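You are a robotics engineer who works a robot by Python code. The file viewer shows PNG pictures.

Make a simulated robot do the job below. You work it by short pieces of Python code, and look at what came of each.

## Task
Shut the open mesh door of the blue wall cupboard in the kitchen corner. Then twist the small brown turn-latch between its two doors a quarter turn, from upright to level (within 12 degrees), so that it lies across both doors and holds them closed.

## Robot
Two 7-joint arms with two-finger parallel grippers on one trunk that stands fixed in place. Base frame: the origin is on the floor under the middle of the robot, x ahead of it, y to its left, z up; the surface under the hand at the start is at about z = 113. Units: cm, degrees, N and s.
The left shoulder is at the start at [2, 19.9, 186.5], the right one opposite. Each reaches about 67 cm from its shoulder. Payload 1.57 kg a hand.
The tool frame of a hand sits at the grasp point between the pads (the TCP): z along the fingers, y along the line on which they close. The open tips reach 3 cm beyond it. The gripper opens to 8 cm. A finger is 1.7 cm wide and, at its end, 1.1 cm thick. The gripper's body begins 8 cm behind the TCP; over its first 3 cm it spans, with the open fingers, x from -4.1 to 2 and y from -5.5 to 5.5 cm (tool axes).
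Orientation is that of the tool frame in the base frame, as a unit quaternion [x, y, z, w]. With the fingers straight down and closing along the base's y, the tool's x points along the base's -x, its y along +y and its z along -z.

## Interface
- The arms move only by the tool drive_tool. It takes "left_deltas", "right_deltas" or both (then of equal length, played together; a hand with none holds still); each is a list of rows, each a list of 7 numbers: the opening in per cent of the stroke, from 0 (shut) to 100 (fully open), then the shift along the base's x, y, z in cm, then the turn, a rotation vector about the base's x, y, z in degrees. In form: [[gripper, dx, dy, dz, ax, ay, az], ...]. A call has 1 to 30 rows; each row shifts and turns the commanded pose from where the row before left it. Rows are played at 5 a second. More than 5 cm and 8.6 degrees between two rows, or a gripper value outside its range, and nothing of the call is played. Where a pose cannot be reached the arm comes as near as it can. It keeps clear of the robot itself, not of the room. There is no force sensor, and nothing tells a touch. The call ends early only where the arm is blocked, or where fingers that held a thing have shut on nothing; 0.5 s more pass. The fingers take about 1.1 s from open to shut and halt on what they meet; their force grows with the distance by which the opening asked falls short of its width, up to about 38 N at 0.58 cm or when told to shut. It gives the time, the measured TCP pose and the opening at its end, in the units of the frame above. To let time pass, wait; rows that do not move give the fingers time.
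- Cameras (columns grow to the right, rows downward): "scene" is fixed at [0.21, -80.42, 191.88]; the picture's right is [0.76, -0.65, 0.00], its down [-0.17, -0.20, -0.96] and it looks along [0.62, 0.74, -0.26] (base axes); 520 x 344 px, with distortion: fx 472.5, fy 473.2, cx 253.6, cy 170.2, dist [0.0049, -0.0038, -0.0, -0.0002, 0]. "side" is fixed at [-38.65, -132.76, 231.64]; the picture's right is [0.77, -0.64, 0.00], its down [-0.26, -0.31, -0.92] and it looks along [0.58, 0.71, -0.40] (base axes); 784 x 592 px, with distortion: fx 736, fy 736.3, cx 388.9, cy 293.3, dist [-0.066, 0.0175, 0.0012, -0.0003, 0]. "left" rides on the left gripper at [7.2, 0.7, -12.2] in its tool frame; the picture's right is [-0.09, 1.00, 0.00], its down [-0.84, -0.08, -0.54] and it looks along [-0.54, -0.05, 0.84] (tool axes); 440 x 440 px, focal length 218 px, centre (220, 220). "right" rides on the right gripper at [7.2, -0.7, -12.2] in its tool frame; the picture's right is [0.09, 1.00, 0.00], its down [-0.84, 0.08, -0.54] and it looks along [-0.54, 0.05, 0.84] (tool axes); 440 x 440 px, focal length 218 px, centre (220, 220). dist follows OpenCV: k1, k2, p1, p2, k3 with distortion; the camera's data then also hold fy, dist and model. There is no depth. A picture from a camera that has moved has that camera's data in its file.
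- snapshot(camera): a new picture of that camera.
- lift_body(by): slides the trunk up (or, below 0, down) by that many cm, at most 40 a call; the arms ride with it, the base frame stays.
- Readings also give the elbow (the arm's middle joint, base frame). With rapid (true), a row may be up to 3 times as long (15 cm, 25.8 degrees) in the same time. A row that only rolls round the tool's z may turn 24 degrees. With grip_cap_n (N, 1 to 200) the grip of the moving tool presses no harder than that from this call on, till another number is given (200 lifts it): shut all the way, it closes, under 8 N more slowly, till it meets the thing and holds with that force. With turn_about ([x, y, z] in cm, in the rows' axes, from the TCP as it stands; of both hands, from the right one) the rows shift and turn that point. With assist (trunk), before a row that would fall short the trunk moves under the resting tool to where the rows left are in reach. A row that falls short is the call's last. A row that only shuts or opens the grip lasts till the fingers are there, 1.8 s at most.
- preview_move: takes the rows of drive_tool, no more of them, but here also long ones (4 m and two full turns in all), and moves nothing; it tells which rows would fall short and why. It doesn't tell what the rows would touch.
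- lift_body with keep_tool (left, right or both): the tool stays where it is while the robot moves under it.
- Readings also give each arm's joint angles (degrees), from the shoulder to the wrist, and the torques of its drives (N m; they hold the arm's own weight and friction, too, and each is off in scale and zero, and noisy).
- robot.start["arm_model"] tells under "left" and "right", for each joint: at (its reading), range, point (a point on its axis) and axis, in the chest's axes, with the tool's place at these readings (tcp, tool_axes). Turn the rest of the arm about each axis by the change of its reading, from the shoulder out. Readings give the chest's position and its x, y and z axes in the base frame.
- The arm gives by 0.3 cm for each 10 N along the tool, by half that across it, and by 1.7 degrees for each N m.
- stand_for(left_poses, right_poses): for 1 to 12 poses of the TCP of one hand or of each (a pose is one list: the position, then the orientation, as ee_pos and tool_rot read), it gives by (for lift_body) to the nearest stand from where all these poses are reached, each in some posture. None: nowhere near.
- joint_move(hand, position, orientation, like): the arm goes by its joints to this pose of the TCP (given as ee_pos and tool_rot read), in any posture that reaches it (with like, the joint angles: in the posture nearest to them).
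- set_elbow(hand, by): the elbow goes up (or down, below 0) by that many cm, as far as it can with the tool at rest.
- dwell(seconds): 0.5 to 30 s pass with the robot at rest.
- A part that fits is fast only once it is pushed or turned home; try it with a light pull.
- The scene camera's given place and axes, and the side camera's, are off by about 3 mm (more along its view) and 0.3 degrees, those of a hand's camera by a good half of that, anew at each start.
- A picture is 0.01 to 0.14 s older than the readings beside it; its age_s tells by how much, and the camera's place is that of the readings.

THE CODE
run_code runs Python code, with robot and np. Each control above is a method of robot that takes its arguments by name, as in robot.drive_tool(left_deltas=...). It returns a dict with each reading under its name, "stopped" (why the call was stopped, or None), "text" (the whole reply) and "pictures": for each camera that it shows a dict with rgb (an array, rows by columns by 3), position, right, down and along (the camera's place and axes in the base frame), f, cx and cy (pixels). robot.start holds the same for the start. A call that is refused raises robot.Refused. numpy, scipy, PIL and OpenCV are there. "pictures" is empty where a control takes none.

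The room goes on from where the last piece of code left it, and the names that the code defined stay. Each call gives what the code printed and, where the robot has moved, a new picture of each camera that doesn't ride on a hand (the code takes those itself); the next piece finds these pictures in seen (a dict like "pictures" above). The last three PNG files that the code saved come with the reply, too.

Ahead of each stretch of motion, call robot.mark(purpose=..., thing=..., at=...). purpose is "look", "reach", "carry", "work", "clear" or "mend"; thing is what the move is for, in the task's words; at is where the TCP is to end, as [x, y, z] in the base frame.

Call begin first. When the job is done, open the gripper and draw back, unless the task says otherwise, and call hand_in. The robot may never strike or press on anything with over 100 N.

Request:
begin()

```text
The code runs in /workdir/runs/start0.
time_s: 0.0
left_ee_pos: [29.32, -2.69, 175.15]
left_tool_rot: [-0.001, 1.0, 0.0, 0.0]
left_finger_gap: 7.99
left_joint angles: [91.3, 0.5, -68.6, 87.7, 90.5, -111.4, 87.6]
left_joint torques: [8.18, 0.33, 3.83, 0.11, 0.08, 0.0, -0.01]
left_elbow: [25.91, 17.73, 187.96]
right_ee_pos: [34.29, -36.24, 175.21]
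right_tool_rot: [0.0, 1.0, 0.0, 0.0]
right_finger_gap: 8.01
right_joint angles: [96.9, 66.3, -76.6, 85.4, 91.3, -109.8, 19.8]
right_joint torques: [6.48, -0.98, 3.46, 0.31, 0.07, -0.12, -0.02]
right_elbow: [13.58, -40.87, 188.74]
trunk travel left (down, up): [-124.0, 0.0]
chest position: [-0.02, 0.13, 186.43]
chest axes: [[1.0, 0.0, 0.0], [0.0, 1.0, 0.0], [0.0, 0.0, 1.0]]
at 0 s; pictures: scene, side
```

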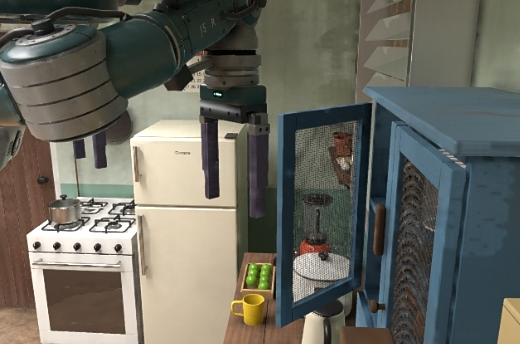

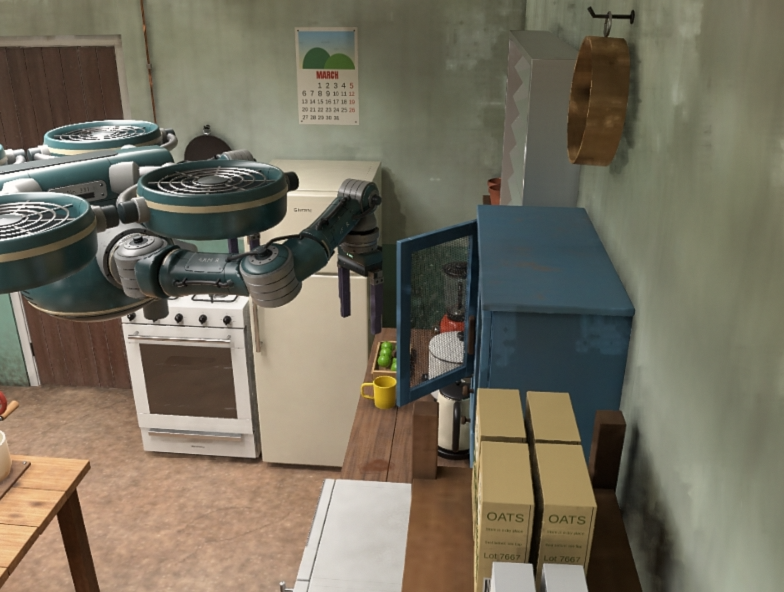

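```python
from PIL import Image
import cv2
print(robot.start.keys())
print(robot.start['arm_model'])
P={}
for c in ['scene','side','left','right']:
    r=robot.snapshot(camera=c)
    p=r['pictures'][c]; P[c]=p
    print(c,{k:v for k,v in p.items() if k!='rgb'})
    Image.fromarray(p['rgb']).save(f'{c}0.png')
for c in ['left','right']:
    Image.fromarray(P[c]['rgb']).resize((880,880),Image.LANCZOS).save(f'{c}0b.png')
Image.fromarray(P['scene']['rgb']).crop((240,60,520,344)).resize((1120,1136),Image.LANCZOS).save('sc.png')
```

```text
dict_keys(['stopped', 'text', 'time_s', 'left_ee_pos', 'left_tool_rot', 'left_finger_gap', 'left_joint angles', 'left_joint torques', 'left_elbow', 'right_ee_pos', 'right_tool_rot', 'right_finger_gap', 'right_joint angles', 'right_joint torques', 'right_elbow', 'trunk travel left (down, up)', 'chest position', 'chest axes', 'pictures', 'arm_model'])
{'left': {'at': [91.3, 0.51, -68.59, 87.75, 90.52, -111.45, 87.6], 'range': [[-66.0, 170.0], [-23.0, 147.0], [-147.0, 147.0], [2.0, 144.0], [-164.0, 164.0], [-115.0, 115.0], [-172.0, 172.0]], 'point': [[2.0, 13.78, 0.0], [2.0, 19.89, 0.0], [9.17, 19.96, 0.16], [25.91, 17.67, 1.5], [28.81, 11.22, 4.11], [29.4, -2.74, 9.6], [29.4, -2.74, 4.1]], 'axis': [[0.0, -1.0, 0.0], [-0.0228, 0.0, 0.9997], [-0.9997, -0.009, -0.0228], [0.0245, -0.365, -0.9307], [-0.0393, 0.9299, -0.3657], [-0.9991, -0.0422, 0.0001], [0.0001, 0.0, 1.0]], 'slides': [False, False, False, False, False, False, False], 'tcp': [29.4, -2.74, -11.4], 'tool_axes': [[-1.0, -0.0003, 0.0001], [-0.0003, 1.0, 0.0], [-0.0001, 0.0, -1.0]]}, 'right': {'at': [96.9, 66.25, -76.64, 85.41, 91.34, -109.82, 19.83], 'range': [[-66.0, 170.0], [-23.0, 147.0], [-147.0, 147.0], [2.0, 144.0], [-164.0, 164.0], [-115.0, 115.0], [-172.0, 172.0]], 'point': [[2.0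, -13.78, 0.0], [2.0, -19.89, 0.0], [4.87, -26.46, 0.35], [13.81, -40.76, 2.04], [20.93, -40.99, 4.49], [34.23, -36.23, 9.59], [34.22, -36.22, 4.09]], 'axis': [[0.0, -1.0, 0.0], [0.1202, 0.0, -0.9928], [0.3998, -0.9153, 0.0484], [-0.3269, -0.0931, 0.9405], [0.8856, 0.3173, 0.3392], [0.3375, -0.9413, -0.0007], [-0.0001, 0.0007, -1.0]], 'slides': [False, False, False, False, False, False, False], 'tcp': [34.22, -36.21, -11.41], 'tool_axes': [[-1.0, 0.0017, 0.0002], [0.0017, 1.0, 0.0007], [-0.0001, 0.0007, -1.0]]}}
scene {'position': array([  0.21, -80.42, 191.88]), 'right': array([ 0.764 , -0.6453,  0.    ]), 'down': array([-0.1698, -0.2011, -0.9647]), 'along': array([ 0.6225,  0.737 , -0.2632]), 'f': 472.5, 'cx': 253.6, 'cy': 170.2, 'fy': 473.2, 'dist': array([ 0.0049, -0.0038, -0.    , -0.0002,  0.    ]), 'model': 'radial', 'age_s': 0.049}
side {'position': array([ -38.65, -132.76,  231.64]), 'right': array([ 0.7719, -0.6357,  0.    ]), 'down': array([-0.256 , -0.3108, -0.9154]), 'along': array([ 0.5819,  0.7066, -0.4026]), 'f': 736.0, 'cx': 388.9, 'cy': 293.3, 'fy': 736.3, 'dist': array([-0.066 ,  0.0175,  0.0012, -0.0003,  0.    ]), 'model': 'radial', 'age_s': 0.025}
left {'position': array([ 22.26,  -2.  , 187.34]), 'right': array([9.170e-02, 9.958e-01, 6.000e-04]), 'down': array([ 0.8367, -0.0775,  0.5422]), 'along': array([ 0.54  , -0.0492, -0.8402]), 'f': 217.7, 'cx': 220.0, 'cy': 220.0, 'age_s': 0.031}
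right {'position': array([ 26.9 , -36.9 , 187.22]), 'right': array([-0.0911,  0.9958,  0.0012]), 'down': array([0.8367, 0.0758, 0.5424]), 'along': array([ 0.5401,  0.0505, -0.8401]), 'f': 217.7, 'cx': 220.0, 'cy': 220.0, 'age_s': 0.04}
at 0 s; pictures: left0b.png, right0b.png, sc.png
```

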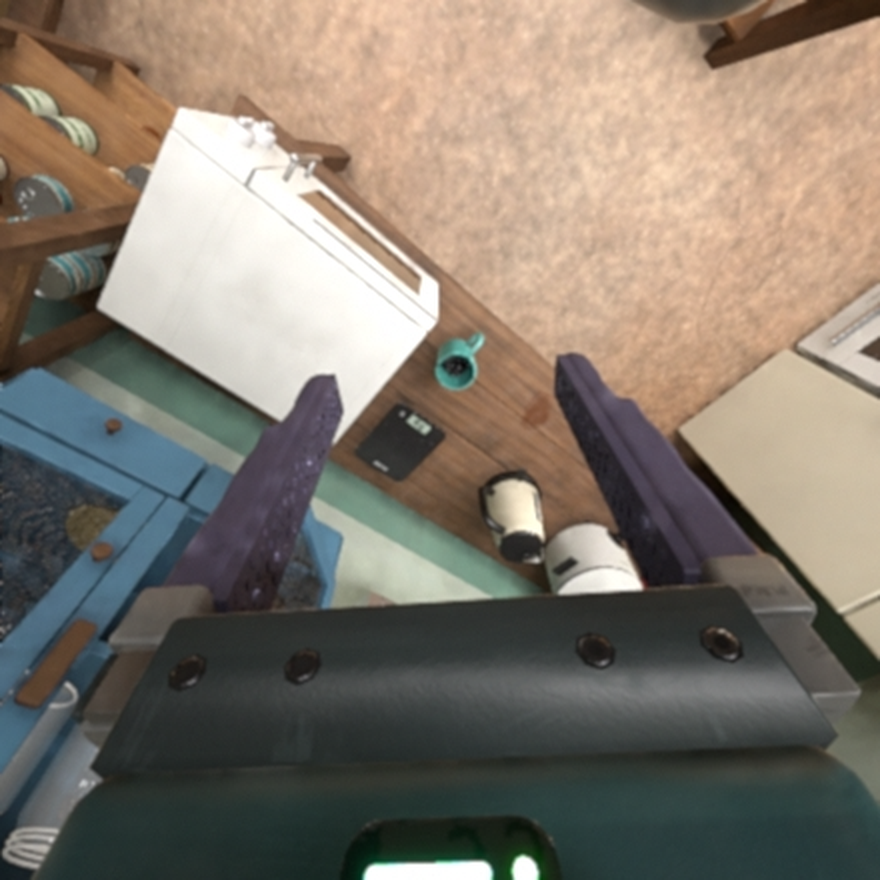

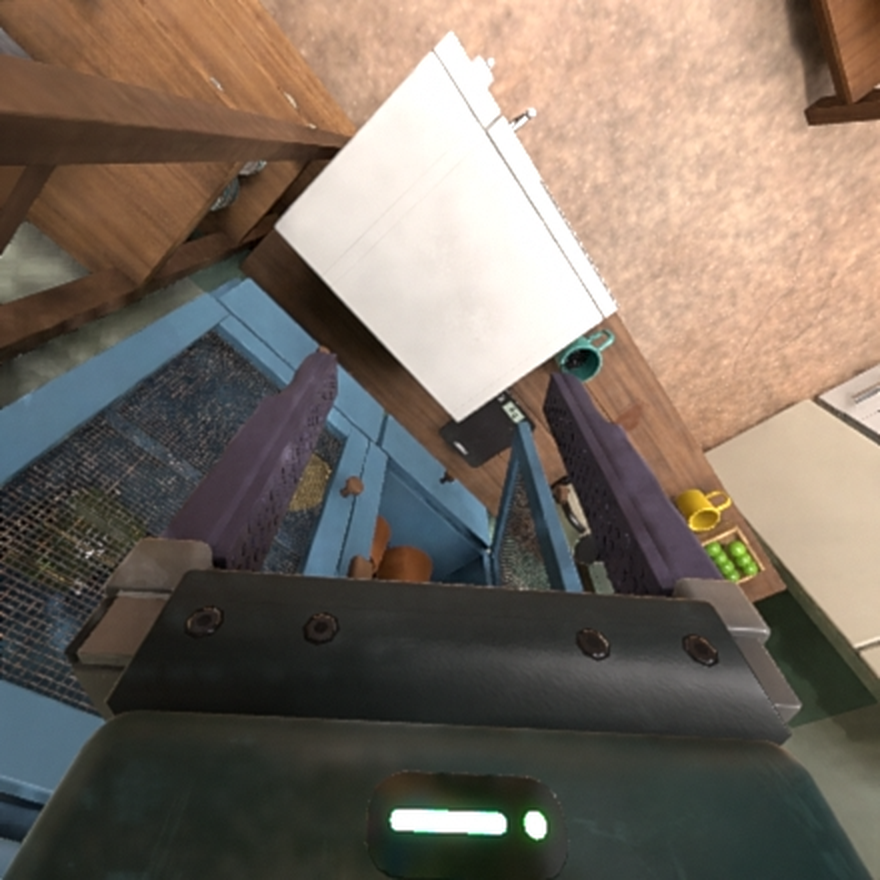

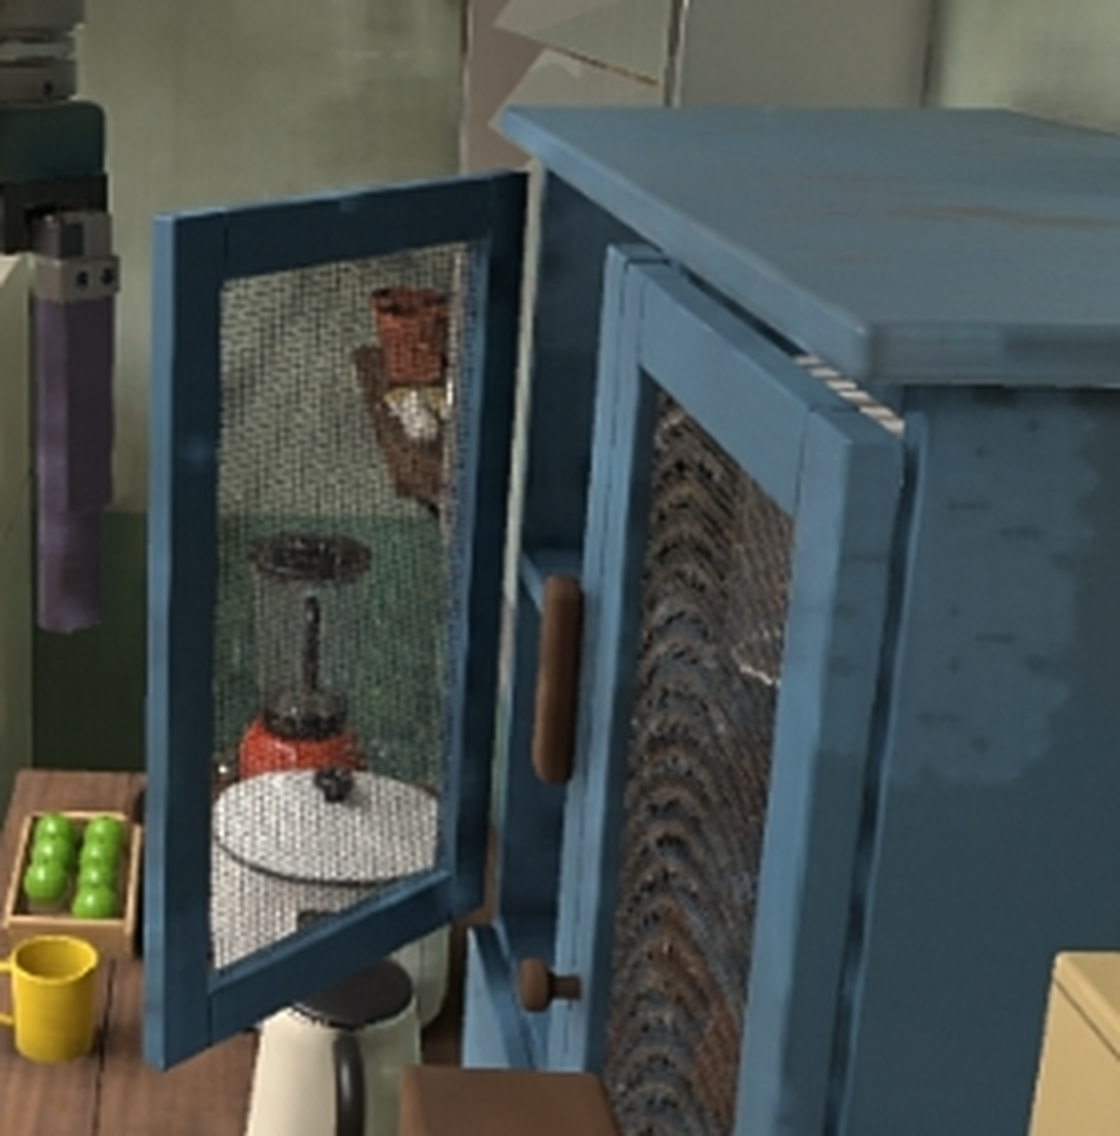

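```python
from PIL import ImageDraw
def crop(p,box,s,name,grid=10):
    im=Image.fromarray(p['rgb']).crop(box).resize(((box[2]-box[0])*s,(box[3]-box[1])*s),Image.BICUBIC)
    d=ImageDraw.Draw(im)
    if grid:
        for x in range((box[0]//grid+1)*grid,box[2],grid):
            X=(x-box[0]+.5)*s; d.line([(X,0),(X,8)],fill='yellow'); d.text((X-8,10),str(x),fill='yellow')
        for y in range((box[1]//grid+1)*grid,box[3],grid):
            Y=(y-box[1]+.5)*s; d.line([(0,Y),(8,Y)],fill='yellow'); d.text((10,Y-5),str(y),fill='yellow')
    im.save(name)
crop(P['side'],(380,190,650,490),4,'a.png')
crop(P['left'],(0,170,200,440),4,'b.png')
crop(P['right'],(90,120,320,310),5,'c.png')
```

```text
at 0 s; pictures: a.png, b.png, c.png
```

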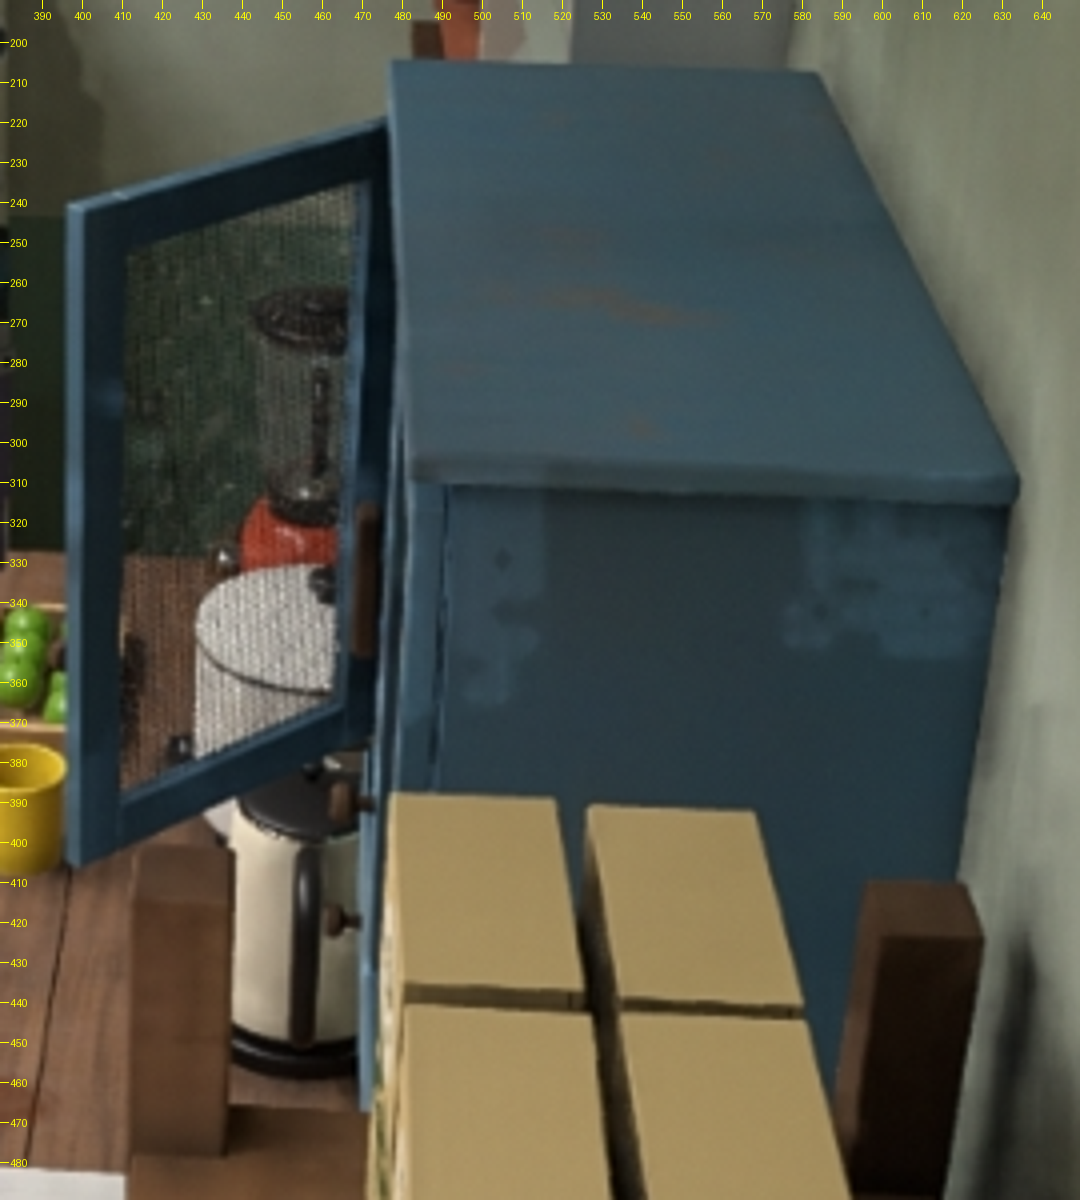

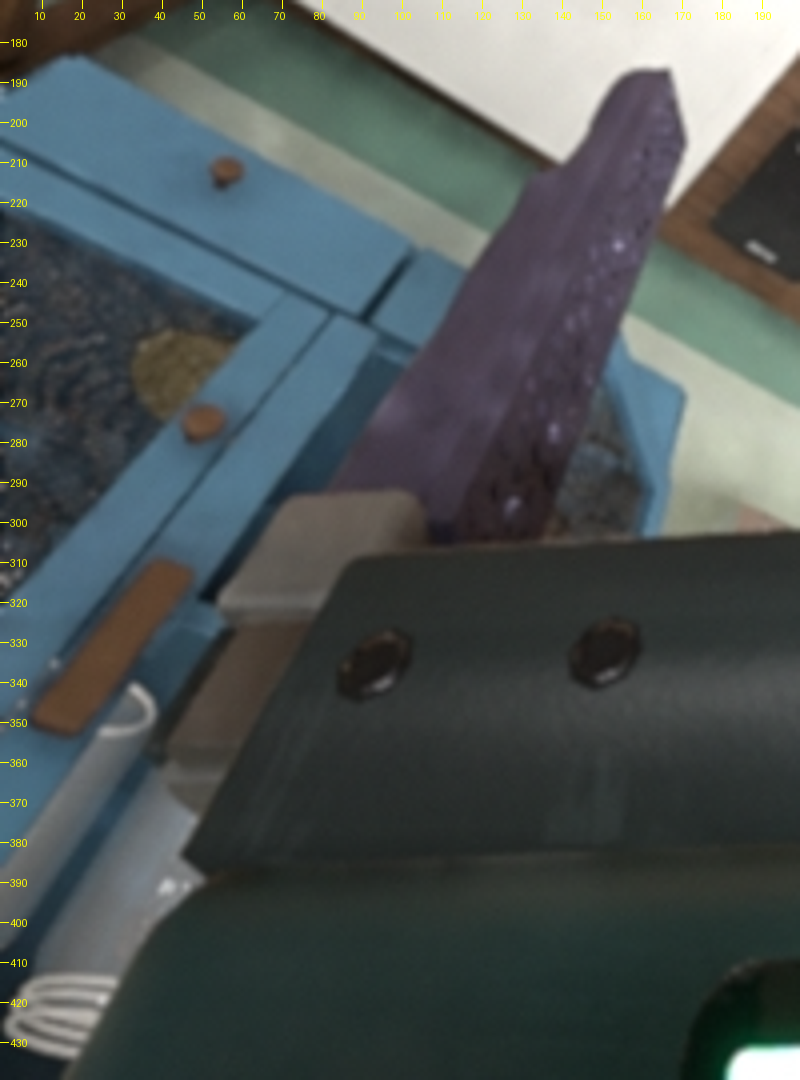

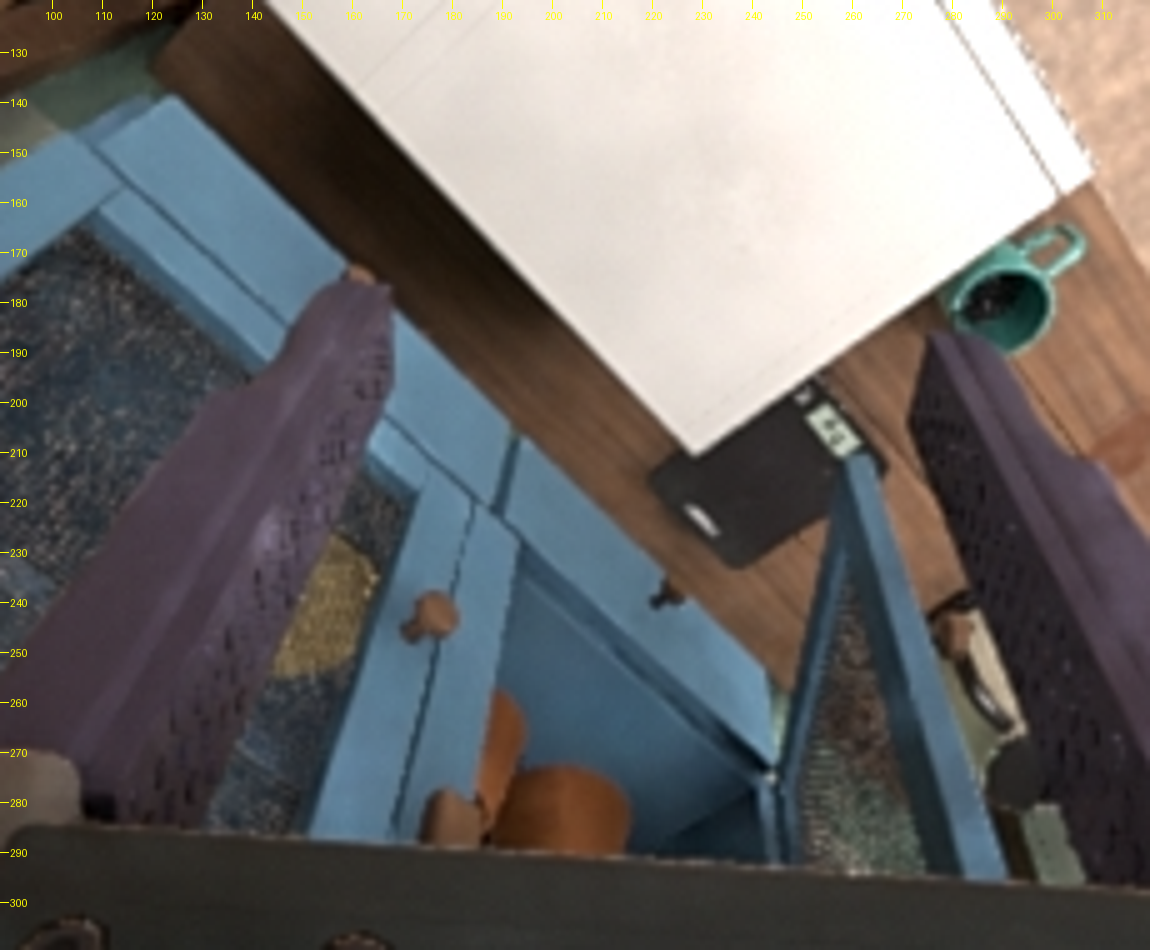

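```python
np.set_printoptions(precision=2,suppress=True)
def ray(p,uv):
    K=np.array([[p['f'],0,p['cx']],[0,p.get('fy',p['f']),p['cy']],[0,0,1.]])
    d=np.array(p.get('dist',np.zeros(5)),float)
    x,y=cv2.undistortPoints(np.array([[uv]],float),K,d)[0,0]
    v=x*p['right']+y*p['down']+p['along']
    return np.array(p['position']),v/np.linalg.norm(v)
def proj(p,X):
    X=np.atleast_2d(np.array(X,float))-p['position']
    C=np.stack([X@p['right'],X@p['down'],X@p['along']],1)
    K=np.array([[p['f'],0,p['cx']],[0,p.get('fy',p['f']),p['cy']],[0,0,1.]])
    d=np.array(p.get('dist',np.zeros(5)),float)
    return cv2.projectPoints(C,np.zeros(3),np.zeros(3),K,d)[0][:,0]
def tri(obs):
    A=np.zeros((3,3));b=np.zeros(3)
    for p,uv in obs:
        o,v=ray(p,uv);M=np.eye(3)-np.outer(v,v);A+=M;b+=M@o
    X=np.linalg.solve(A,b)
    return X,[ (proj(p,X)[0]-uv).round(1).tolist() for p,uv in obs]
S,D,L,R=P['scene'],P['side'],P['left'],P['right']
def sc(x,y): return (240+x/4-.5,60+y/4-.5)
pts={
'door free top (inner edge)':[(S,sc(175,217)),(D,(400,240.5))],
'door free top (outer edge)':[(S,sc(153,214)),(D,(396,240))],
'door free bot inner':[(S,sc(164,1070)),(D,(399.5,406)),(R,(258,211))],
'door free bot outer':[(S,sc(145,1062)),(D,(396,405)),(R,(263.5,210.5)),(L,(170.5,267))],
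'closed knob':[(S,sc(534,986)),(D,(464.5,390)),(L,(50.3,275)),(R,(176.5,242))],
'latch top':[(S,sc(562,578)),(D,(471,316)),(L,(14,350))],
'latch bot':[(S,sc(552,783)),(D,(470,353.5)),(L,(43,311)),(R,(179,278))],
'top far front':[(S,sc(500,108)),(D,(477,204.5))],
'top near front':[(S,sc(866,325)),(D,(482.5,303))],
'drawer knob':[(D,(463,419.5)),(L,(56,212)),(R,(161.5,175))],
'center stile bottom L':[(L,(82,247.5)),(R,(184.5,220))],
'center stile bottom R':[(L,(94,253)),(R,(193.5,228))],
'drawer near bottom':[(L,(20,183)),(R,(124.5,138.5))],
'hinge bot':[(S,sc(482,908)),(R,(246,275)),(D,(471,373))],
'hinge top':[(S,sc(527,172)),(D,(477,218))],
}
T={}
for k,o in pts.items():
    X,e=tri(o);T[k]=X;print(k,X,e)
```

```text
door free top (inner edge) [ 54.82 -23.18 180.19] [[-1.1, -0.3], [0.9, 0.2]]
door free top (outer edge) [ 54.21 -22.55 180.29] [[-0.9, -0.2], [0.7, 0.2]]
door free bot inner [ 53.02 -25.25 141.51] [[-1.1, -1.2], [0.1, 1.1], [-0.4, 0.6]]
door free bot outer [ 57.53 -20.88 139.85] [[5.1, -10.2], [6.2, -6.3], [6.4, 13.9], [-7.2, -28.0]]
closed knob [ 55.21 -43.08 153.14] [[-1.6, -0.7], [0.2, 1.4], [-0.3, -0.3], [-0.3, 1.6]]
latch top [ 58.22 -41.03 168.17] [[-1.3, 0.0], [0.4, 1.3], [-0.8, 2.1]]
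latch bot [ 58.04 -41.44 160.02] [[-0.9, -0.4], [0.4, 0.9], [-0.3, -1.5], [0.2, 2.5]]
top far front [ 78.41 -21.98 183.19] [[-0.2, -0.1], [0.1, 0.1]]
top near front [ 39.69 -60.89 183.59] [[-0.7, -0.8], [0.3, 0.5]]
drawer knob [ 46.87 -45.71 145.91] [[-20.4, 22.6], [-14.9, 14.6], [7.1, 14.2]]
center stile bottom L [ 57.13 -42.99 141.48] [[-0.0, -0.0], [0.0, 0.1]]
center stile bottom R [ 59.52 -40.7  141.28] [[-0.0, -0.0], [0.0, 0.1]]
drawer near bottom [ 41.15 -59.12 131.3 ] [[0.1, 0.2], [-0.0, -0.2]]
hinge bot [ 76.59 -24.62 140.88] [[-2.9, -0.3], [-0.9, 2.0], [0.4, 1.9]]
hinge top [ 76.29 -24.81 180.78] [[-2.5, -1.8], [2.1, 1.6]]
at 0 s; pictures: none, as the robot has not moved
```

```python
from scipy.spatial.transform import Rotation as Rot
crop(S,(350,190,410,330),8,'a.png')
crop(L,(0,230,110,370),8,'b.png')
crop(R,(150,195,300,300),8,'c.png')
U=np.array([1,1,0])/2**.5; N=np.array([-1,1,0])/2**.5; Z=np.array([0,0,1.])
def W(u,n,z): return u*U+n*N+z*Z
def UN(X): return np.array([X@U,X@N,X[2]])
for k in T: print(k,UN(T[k]))
def ori(yaw,pitch=0,roll=0):
    z=np.array([np.cos(np.radians(yaw))*np.cos(np.radians(pitch)),np.sin(np.radians(yaw))*np.cos(np.radians(pitch)),-np.sin(np.radians(pitch))])
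    y=np.array([-np.sin(np.radians(yaw)),np.cos(np.radians(yaw)),0]); x=np.cross(y,z)
    return Rot.from_matrix(np.stack([x,y,z],1))*Rot.from_rotvec([0,0,np.radians(roll)])
def pose(X,r): return list(map(float,X))+list(map(float,r.as_quat()))
ps=[pose([54,-17,164],ori(-45)),pose(W(11.8,-68,164),ori(-45)),pose(W(11.8,-68,164),ori(-45,0,90)),pose(W(11.8,-68,164),ori(-45,0,-90))]
print(robot.stand_for(right_poses=ps)['text'])
for yaw in (-30,-45,-60,-75,-90):
    print(yaw,robot.stand_for(right_poses=[pose([53,-17,164],ori(yaw))])['text'])
print('post',tri([(S,sc(402,1068)),(D,(412.5,401))]),tri([(S,sc(600,1073)),(D,(437.5,402))]))
print('oats',tri([(S,sc(1058,953)),(D,(477,388))]))
```

```text
door free top (inner edge) [ 22.38 -55.15 180.19]
door free top (outer edge) [ 22.39 -54.27 180.29]
door free bot inner [ 19.63 -55.35 141.51]
door free bot outer [ 25.92 -55.44 139.85]
closed knob [  8.57 -69.5  153.14]
latch top [ 12.16 -70.18 168.17]
latch bot [ 11.73 -70.34 160.02]
top far front [ 39.9  -70.99 183.19]
top near front [-14.99 -71.12 183.59]
drawer knob [  0.82 -65.46 145.91]
center stile bottom L [ 10.   -70.8  141.48]
center stile bottom R [ 13.3  -70.87 141.28]
drawer near bottom [-12.71 -70.9  131.3 ]
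hinge bot [ 36.75 -71.57 140.88]
hinge top [ 36.4  -71.48 180.78]
by: -20.0
-30 by: -10.0
-45 by: -10.0
-60 by: None
-75 by: None
-90 by: None
post (array([ 25.24, -60.83, 171.33]), [[0.1, -0.8], [-0.1, 0.4]]) (array([ 28.46, -62.99, 170.92]), [[0.1, -0.6], [-0.1, 0.3]])
oats (array([ 29.22, -70.31, 176.49]), [[-0.2, -1.2], [0.0, 0.5]])
at 0 s; pictures: scene, side, a.png, b.png, c.png
```

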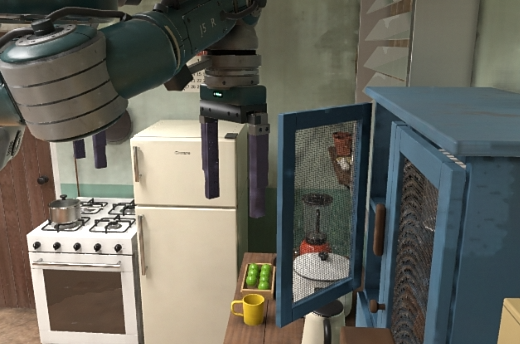

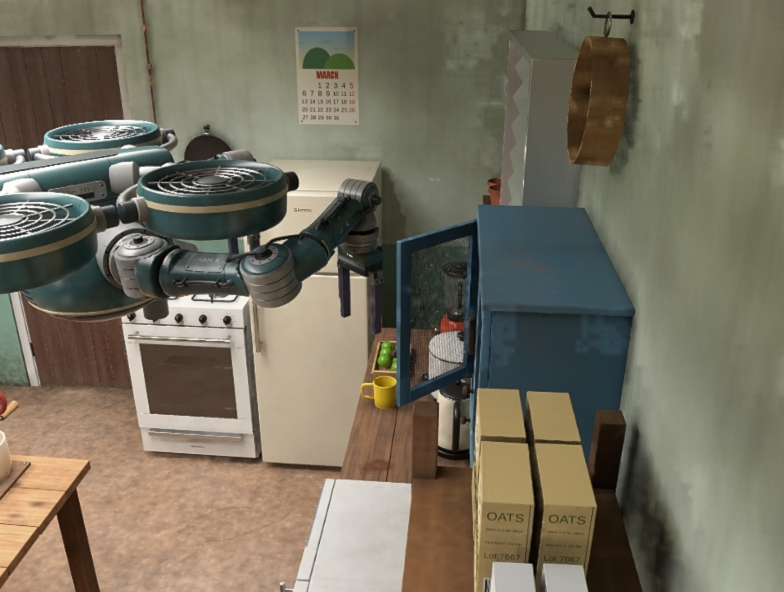

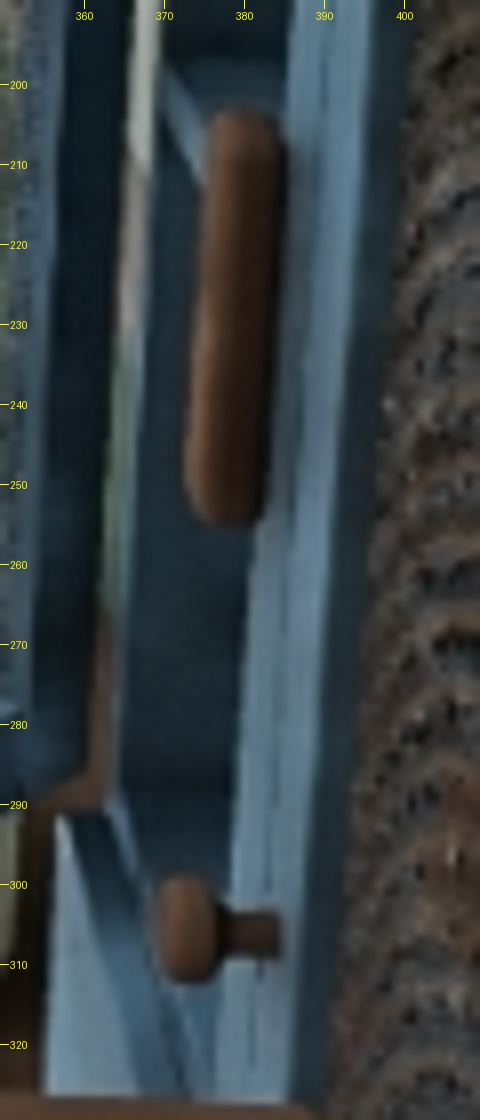

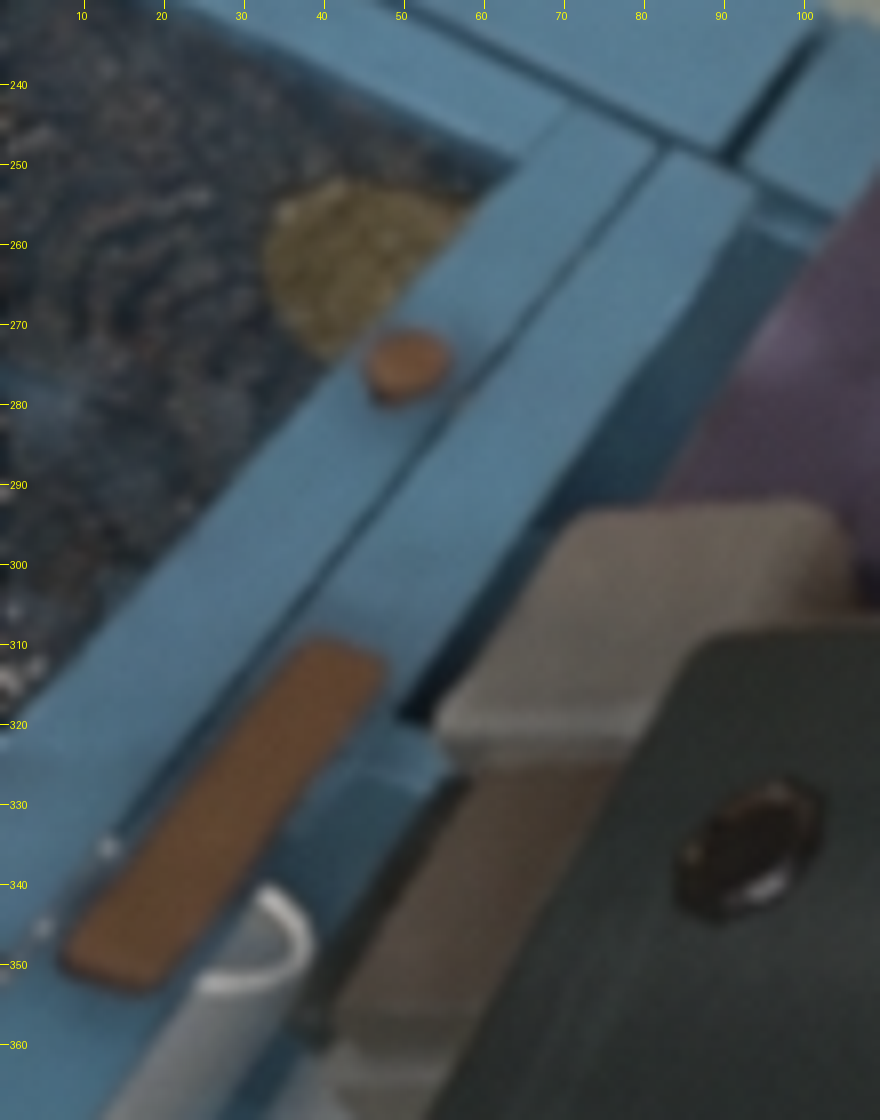

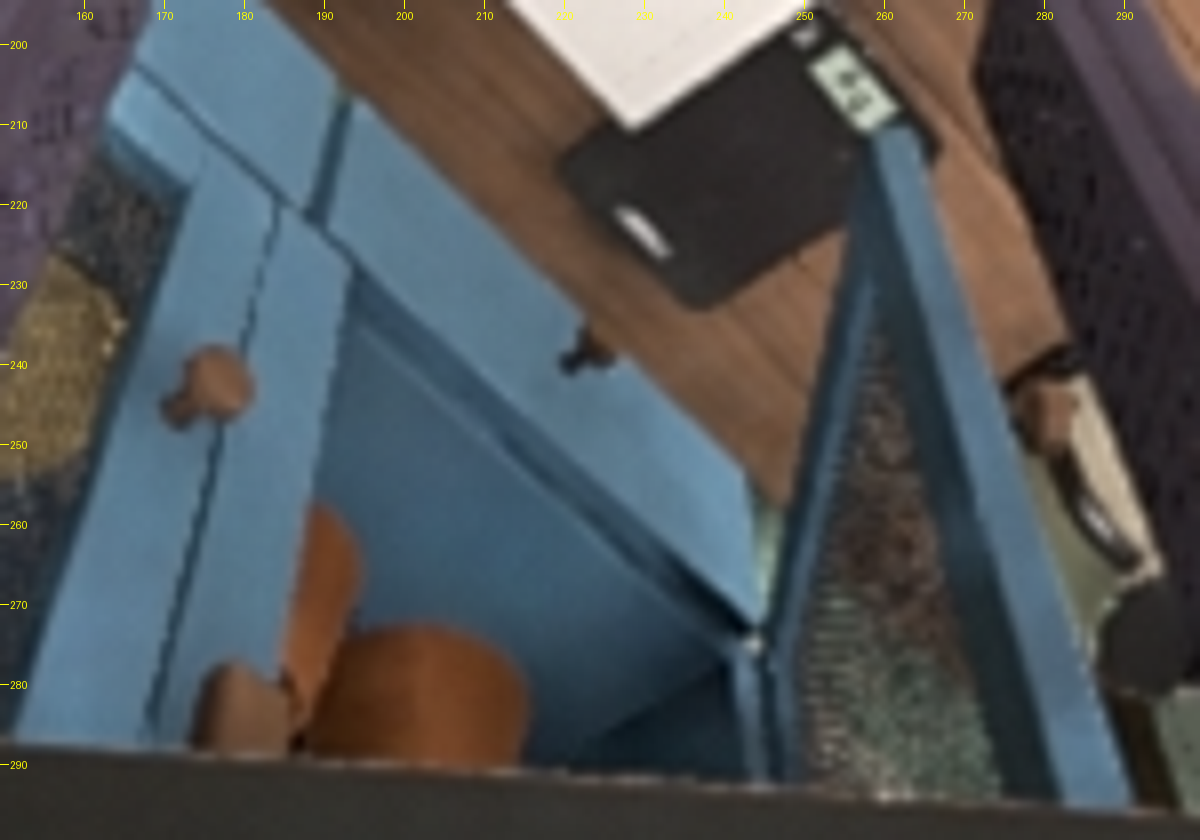

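```python
from scipy.optimize import least_squares
from scipy.spatial.transform import Slerp
AM=robot.start['arm_model']['right']
def fk(q,chest):
    Rm=np.eye(3);t=np.zeros(3);ptsj=[]
    for i in range(7):
        a=np.array(AM['axis'][i]);p=np.array(AM['point'][i])
        ptsj.append(Rm@p+t+chest)
        Ri=Rot.from_rotvec(a*np.radians(q[i]-AM['at'][i])).as_matrix()
        t=t+Rm@(p-Ri@p);Rm=Rm@Ri
    return Rm@np.array(AM['tcp'])+t+chest,Rot.from_matrix(Rm@np.array(AM['tool_axes']).T),ptsj
lo,hi=np.array(AM['range']).T
def ik(X,r,q0,chest):
    def f(q):
        x,rr,_=fk(q,chest)
        return np.r_[x-X,30*(rr*r.inv()).as_rotvec(),0.003*(q-q0)]
    s=least_squares(f,np.clip(q0,lo+.1,hi-.1),bounds=(lo,hi))
    return s.x,np.linalg.norm(s.fun[:6])
def onplane(p,uv,nrm,d):
    o,v=ray(p,uv);return o+v*(d-o@nrm)/(v@nrm)
# door's free edge, outer corner
print('outer bot',tri([(S,sc(145,1062)),(D,(396,405)),(R,(263.5,210.5))]))
print('outer bot hand cams',tri([(R,(263.5,210.5)),(L,(170.5,267))]))
print('R outer bot',onplane(R,(263.5,210.5),Z,141.35),'inner',onplane(R,(258,211),Z,141.35))
print('L pt',onplane(L,(170.5,267),Z,141.35))
print('open knob',onplane(R,(280.5,246),Z,153.1))
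for by in (-11,-15,-20):
    ch=np.array([0,0.1,186.45+by]);q=np.array(AM['at'])
    way=[(np.array([34.3,-36.2,175.2+by]),ori(0,90)),(np.array([46,-24,164.1]),ori(-15)),(np.array([51.5,-24,164.1]),ori(-20)),(W(11.7,-67.6,164.1),ori(-45))]
    print('by',by)
    for (a,ra),(b,rb) in zip(way[:-1],way[1:]):
        sl=Slerp([0,1],Rot.concatenate([ra,rb]))
        for s in np.linspace(0,1,13)[1:]:
            q,e=ik(a+(b-a)*s,sl(s),q,ch)
            if abs(s*2-round(s*2))<1e-6: print(q.round(0),round(e,2),fk(q,ch)[2][3])
```

```text
outer bot (array([ 53.08, -23.86, 141.11]), [[-1.2, -0.7], [-0.1, 1.0], [-0.6, 0.9]])
outer bot hand cams (array([ 57.54, -21.02, 143.38]), [[8.6, 21.8], [-10.7, -19.6]])
R outer bot [ 52.68 -23.82 141.35] inner [ 52.94 -25.13 141.35]
L pt [ 66.76 -20.59 141.35]
open knob [ 53.96 -22.09 153.1 ]
by -11
[ 87.  78. -78. 128.  56. -76.  59.] 0.0 [  9.69 -42.6  175.65]
[ 65.  56. -91. 124. -25. -85. 100.] 0.0 [ 16.16 -38.08 168.79]
[ 66.  50. -89. 115. -22. -84.  99.] 0.0 [ 17.84 -36.55 168.55]
[ 68.  45. -88. 106. -20. -82.  99.] 0.0 [ 19.43 -34.81 168.39]
[ 69.  45. -86.  91. -17. -80. 101.] 0.0 [ 19.66 -34.72 168.77]
[ 71.  39. -84.  68. -15. -74. 102.] 0.0 [ 21.15 -32.87 169.  ]
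by -15
[ 90.  77. -76. 127.  60. -79.  57.] 0.0 [  9.97 -42.49 172.15]
[ 71.  57. -88. 128. -17. -86.  95.] 0.0 [ 16.3  -38.54 166.63]
[ 72.  52. -87. 119. -15. -85.  94.] 0.0 [ 18.03 -37.03 166.44]
[ 73.  46. -86. 110. -14. -83.  94.] 0.0 [ 19.65 -35.32 166.31]
[ 74.  46. -85.  95. -12. -81.  95.] 0.0 [ 19.73 -35.33 166.64]
[ 76.  42. -83.  73. -11. -76.  96.] 0.0 [ 21.1  -33.7  166.87]
by -20
[ 94.  75. -74. 125.  64. -83.  55.] 0.0 [ 10.46 -42.28 167.81]
[ 79.  58. -84. 131.  -6. -87.  89.] 0.0 [ 16.53 -38.81 163.94]
[ 80.  53. -84. 122.  -6. -86.  89.] 0.0 [ 18.29 -37.31 163.82]
[ 81.  47. -84. 112.  -6. -85.  88.] 0.0 [ 19.92 -35.62 163.76]
[ 81.  48. -83.  98.  -6. -82.  89.] 0.0 [ 19.88 -35.71 163.96]
[ 82.  43. -83.  75.  -6. -77.  89.] 0.0 [ 21.14 -34.2  164.18]
at 0 s; pictures: none, as the robot has not moved
```

```python
robot.mark(purpose='reach',thing='open mesh door of the blue wall cupboard',at=[34.3,-36.2,164.1])
r=robot.lift_body(by=-11.1)
print(r['text'])
def mkrows(X0,r0,poses,grips):
    rows=[]
    for (X,rr),g in zip(poses,grips):
        rows.append([float(g)]+list(map(float,X-X0))+list(map(float,np.degrees((rr*r0.inv()).as_rotvec()))))
        X0,r0=X,rr
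    return rows
def ease(n,a=0.25):
    t=(np.arange(n)+.5)/n; v=np.minimum(1,np.minimum(t,1-t)/a); return np.cumsum(v)/v.sum()
G=6.4
def tcp_for_tip(tip,rr): return tip-rr.apply([0,G/2,3])
X0=np.array(r['right_ee_pos']);r0=Rot.from_quat(r['right_tool_rot'])
r1=ori(-25);X1=tcp_for_tip(np.array([54.3,-21.8,164.1]),r1)
C=np.array([41,-23.0,164.1])
sl=Slerp([0,1],Rot.concatenate([r0,r1]))
ss=ease(18,.2)
poses=[((1-s)**2*X0+2*s*(1-s)*C+s*s*X1,sl(min(1,s))) for s in ss]
rows=mkrows(X0,r0,poses,np.linspace(100,80,19)[1:])
print(np.array(rows))
for X,rr in poses: print(X+rr.apply([0,G/2,3]),X+rr.apply([0,-G/2,3]))
print(robot.preview_move(right_deltas=rows)['text'])
```

```text
time_s: 2.0
left_ee_pos: [29.47, -2.75, 164.06]
left_tool_rot: [-0.001, 1.0, 0.0, 0.0]
left_finger_gap: 7.99
left_joint angles: [91.6, 0.5, -68.6, 87.6, 90.7, -111.5, 87.6]
left_joint torques: [7.73, 0.45, 3.64, 0.4, -0.01, 0.09, -0.02]
left_elbow: [25.73, 17.85, 177.14]
right_ee_pos: [34.2, -36.19, 164.12]
right_tool_rot: [0.0, 1.0, 0.0, 0.0]
right_finger_gap: 8.01
right_joint angles: [97.3, 66.2, -77.0, 85.4, 91.5, -109.8, 19.8]
right_joint torques: [6.16, -0.56, 3.22, 0.51, 0.01, -0.02, -0.02]
right_elbow: [13.9, -40.67, 177.65]
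trunk travel left (down, up): [-112.9, 11.1]
chest position: [-0.05, -0.03, 175.4]
chest axes: [[1.0, 0.0, 0.0], [0.0, 1.0, 0.0], [0.0, 0.0, 1.0]]
[[98.89  0.13  0.25 -0.   -0.19 -0.85 -0.19]
 [97.78  0.4   0.74 -0.   -0.57 -2.55 -0.57]
 [96.67  0.67  1.19 -0.   -0.94 -4.25 -0.94]
 [95.56  0.95  1.56 -0.   -1.32 -5.95 -1.32]
 [94.44  1.    1.47 -0.   -1.36 -6.12 -1.36]
 [93.33  1.03  1.34 -0.   -1.36 -6.12 -1.36]
 [92.22  1.05  1.21 -0.   -1.36 -6.12 -1.36]
 [91.11  1.07  1.08 -0.   -1.36 -6.12 -1.36]
 [90.    1.1   0.95 -0.   -1.36 -6.12 -1.36]
 [88.89  1.12  0.82 -0.   -1.36 -6.12 -1.36]
 [87.78  1.14  0.69 -0.   -1.36 -6.12 -1.36]
 [86.67  1.17  0.56 -0.   -1.36 -6.12 -1.36]
 [85.56  1.19  0.43 -0.   -1.36 -6.12 -1.36]
 [84.44  1.21  0.3  -0.   -1.36 -6.12 -1.36]
 [83.33  1.2   0.16 -0.   -1.32 -5.95 -1.32]
 [82.22  0.87  0.04 -0.   -0.94 -4.25 -0.94]
 [81.11  0.53 -0.01 -0.   -0.57 -2.55 -0.57]
 [80.    0.18 -0.01 -0.   -0.19 -0.85 -0.19]]
[ 34.39 -32.75 161.11] [ 34.36 -39.15 161.13]
[ 34.95 -32.04 161.08] [ 34.86 -38.44 161.16]
[ 35.89 -30.91 161.06] [ 35.69 -37.3  161.23]
[ 37.24 -29.44 161.06] [ 36.86 -35.82 161.35]
[ 38.64 -28.06 161.1 ] [ 38.08 -34.43 161.49]
[ 40.05 -26.83 161.19] [ 39.29 -33.17 161.66]
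[ 41.47 -25.73 161.32] [ 40.51 -32.04 161.85]
[ 42.9  -24.77 161.49] [ 41.73 -31.04 162.06]
[ 44.33 -23.94 161.7 ] [ 42.95 -30.16 162.28]
[ 45.75 -23.25 161.95] [ 44.16 -29.42 162.52]
[ 47.16 -22.68 162.23] [ 45.37 -28.8  162.77]
[ 48.56 -22.24 162.55] [ 46.57 -28.31 163.02]
[ 49.95 -21.94 162.88] [ 47.77 -27.94 163.28]
[ 51.32 -21.76 163.24] [ 48.96 -27.7  163.54]
[ 52.64 -21.7  163.61] [ 50.12 -27.58 163.79]
[ 53.57 -21.73 163.88] [ 50.94 -27.57 163.96]
[ 54.12 -21.78 164.05] [ 51.43 -27.59 164.07]
[ 54.3 -21.8 164.1] [ 51.6 -27.6 164.1]
right hand would fall short: row 4, 5, 6, 7, 8, 9, 10, 11, 12, 13, 14, 15, 16, 17 (row 4: the arm would meet the robot's body; short by 1.8 cm and 6.0 degrees; another posture of the arm reaches the last pose; with assist the robot looks for a place from which the rows are in reach)
at 2 s; pictures: scene, side
```

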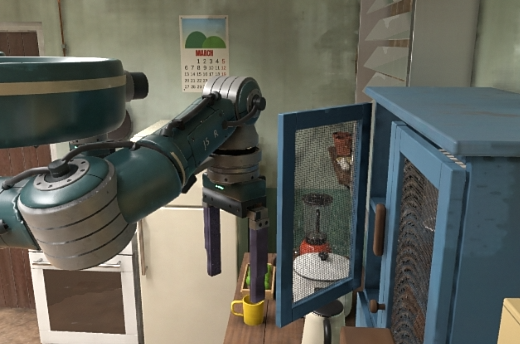

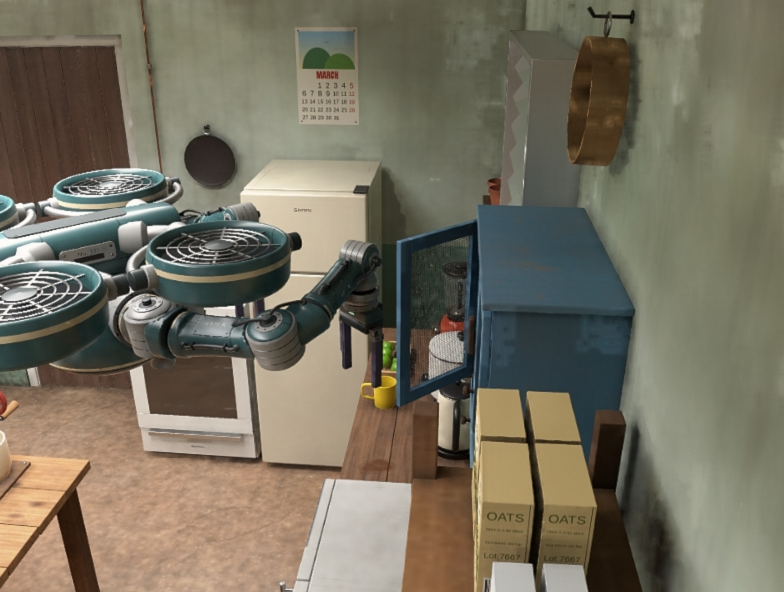

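```python
def smooth(x): x=np.clip(x,0,1); return x*x*(3-2*x)
def plan(yaw,n,C,p):
    r1=ori(yaw);X1=tcp_for_tip(np.array([54.3,-21.9,164.1]),r1)
    sl=Slerp([0,1],Rot.concatenate([r0,r1]))
    ss=ease(n,.25)
    poses=[((1-s)**2*X0+2*s*(1-s)*C+s*s*X1,sl(min(1,s)**p)) for s in ss]
    return poses,mkrows(X0,r0,poses,np.linspace(100,80,n+1)[1:])
for yaw,C,p in [(-18,[44,-23,160],1.2),(-18,[46,-22,161],1.3),(-18,[44,-22,164],1.5),(-18,[45,-22,158],1.0)]:
    poses,rows=plan(yaw,22,np.array(C,float),p)
    tips=np.array([X+rr.apply([0,G/2,3]) for X,rr in poses])
    print(yaw,C,p,'clear',np.linalg.norm(tips[:,:2]-[52.9,-23.85],axis=1).min(),np.linalg.norm(np.array(rows)[:,4:],axis=1).max())
    print(np.array([X+rr.apply([0,0,-21]) for X,rr in poses])[::3])
    print(robot.preview_move(right_deltas=rows)['text'])
```

```text
-18 [44, -23, 160] 1.2 clear 2.128512784263791 6.390171195384176
[[ 34.24 -36.04 185.07]
 [ 34.13 -33.69 184.38]
 [ 32.73 -29.17 182.54]
 [ 30.77 -24.98 179.56]
 [ 29.21 -21.54 175.41]
 [ 28.83 -19.02 170.26]
 [ 29.84 -17.77 165.64]
 [ 30.49 -17.53 164.1 ]]
every row is in reach
-18 [46, -22, 161] 1.3 clear 2.336098832024332 6.796791584018043
[[ 34.29 -36.03 185.09]
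 [ 34.83 -33.59 184.57]
 [ 34.27 -28.94 183.16]
 [ 32.55 -24.69 180.58]
 [ 30.69 -21.26 176.54]
 [ 29.64 -18.82 171.09]
 [ 30.03 -17.7  165.89]
 [ 30.49 -17.53 164.1 ]]
every row is in reach
-18 [44, -22, 164] 1.5 clear 2.2892460843636737 7.559904212103886
[[ 34.29 -36.03 185.12]
 [ 35.05 -33.68 185.08]
 [ 34.79 -29.2  184.63]
 [ 33.04 -25.06 182.88]
 [ 30.81 -21.62 179.12]
 [ 29.39 -19.03 173.02]
 [ 29.86 -17.75 166.48]
 [ 30.49 -17.53 164.1 ]]
every row is in reach
-18 [45, -22, 158] 1.0 clear 2.289395598993179 5.524312871543419
[[ 34.14 -36.01 185.05]
 [ 33.2  -33.34 183.94]
 [ 31.26 -28.38 181.06]
 [ 29.56 -24.01 177.26]
 [ 28.64 -20.67 172.97]
 [ 28.82 -18.49 168.55]
 [ 29.92 -17.62 165.14]
 [ 30.49 -17.53 164.1 ]]
every row is in reach
at 2 s; pictures: scene, side
```

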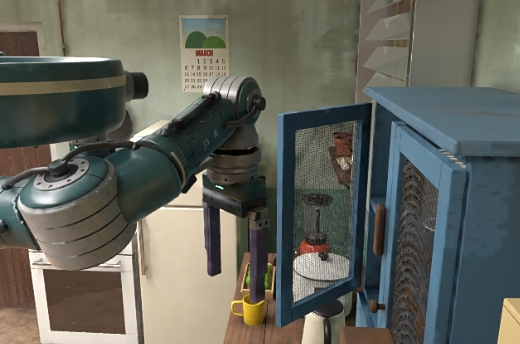

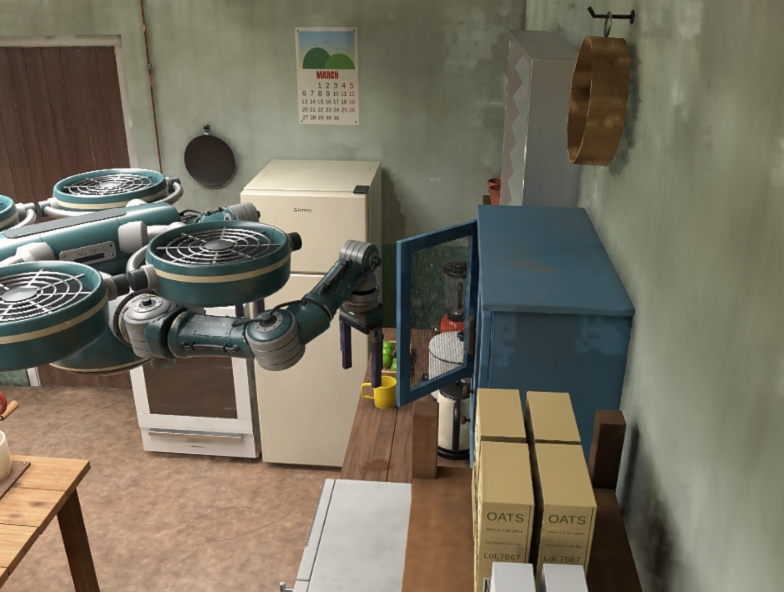

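```python
def snap(c): return robot.snapshot(camera=c)['pictures'][c]
L1=snap('left');R1=snap('right');S1=snap('scene')
poses,rows=plan(-18,20,np.array([45,-22.6,161.]),1.25)
pv=robot.preview_move(right_deltas=rows)['text'];print(pv)
if 'every row' in pv:
    robot.mark(purpose='reach',thing='open mesh door of the blue wall cupboard',at=list(map(float,poses[-1][0])))
    r=robot.drive_tool(right_deltas=rows);print(r['text'])
    cur=poses[-1]
R2=snap('right');L2=snap('left')
crop(R2,(0,0,440,440),2,'a.png',20);crop(L2,(0,0,440,440),2,'b.png',20);crop(R1,(0,0,440,440),2,'c.png',20)
```

```text
every row is in reach
time_s: 4.0
left_ee_pos: [29.46, -2.83, 163.99]
left_tool_rot: [-0.001, 1.0, 0.0, 0.0]
left_finger_gap: 7.99
left_joint angles: [91.3, 0.5, -68.8, 87.7, 90.6, -111.3, 87.6]
left_joint torques: [8.16, 0.52, 3.86, 0.13, 0.08, -0.02, 0.0]
left_elbow: [25.73, 17.85, 177.14]
right_ee_pos: [37.8, -32.02, 163.0]
right_tool_rot: [0.016, 0.996, -0.013, 0.084]
right_finger_gap: 7.4
right_joint angles: [86.7, 62.2, -66.2, 94.2, 83.2, -103.5, 31.5]
right_joint torques: [6.81, -0.05, 3.5, 0.38, -0.05, -0.03, -0.04]
right_elbow: [15.08, -39.89, 175.54]
right joints allow a turn about the tool's z of: [140.0, -190.0]
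trunk travel left (down, up): [-113.0, 11.0]
chest position: [0.05, 0.04, 175.48]
chest axes: [[1.0, 0.0, 0.0], [0.0, 1.0, 0.0], [0.0, 0.0, 1.0]]
stopped in row 7 (right hand): the arm was blocked (arm near the robot's body); the commanded pose is now the measured one
at 4 s; pictures: scene, side, a.png, b.png, c.png
```

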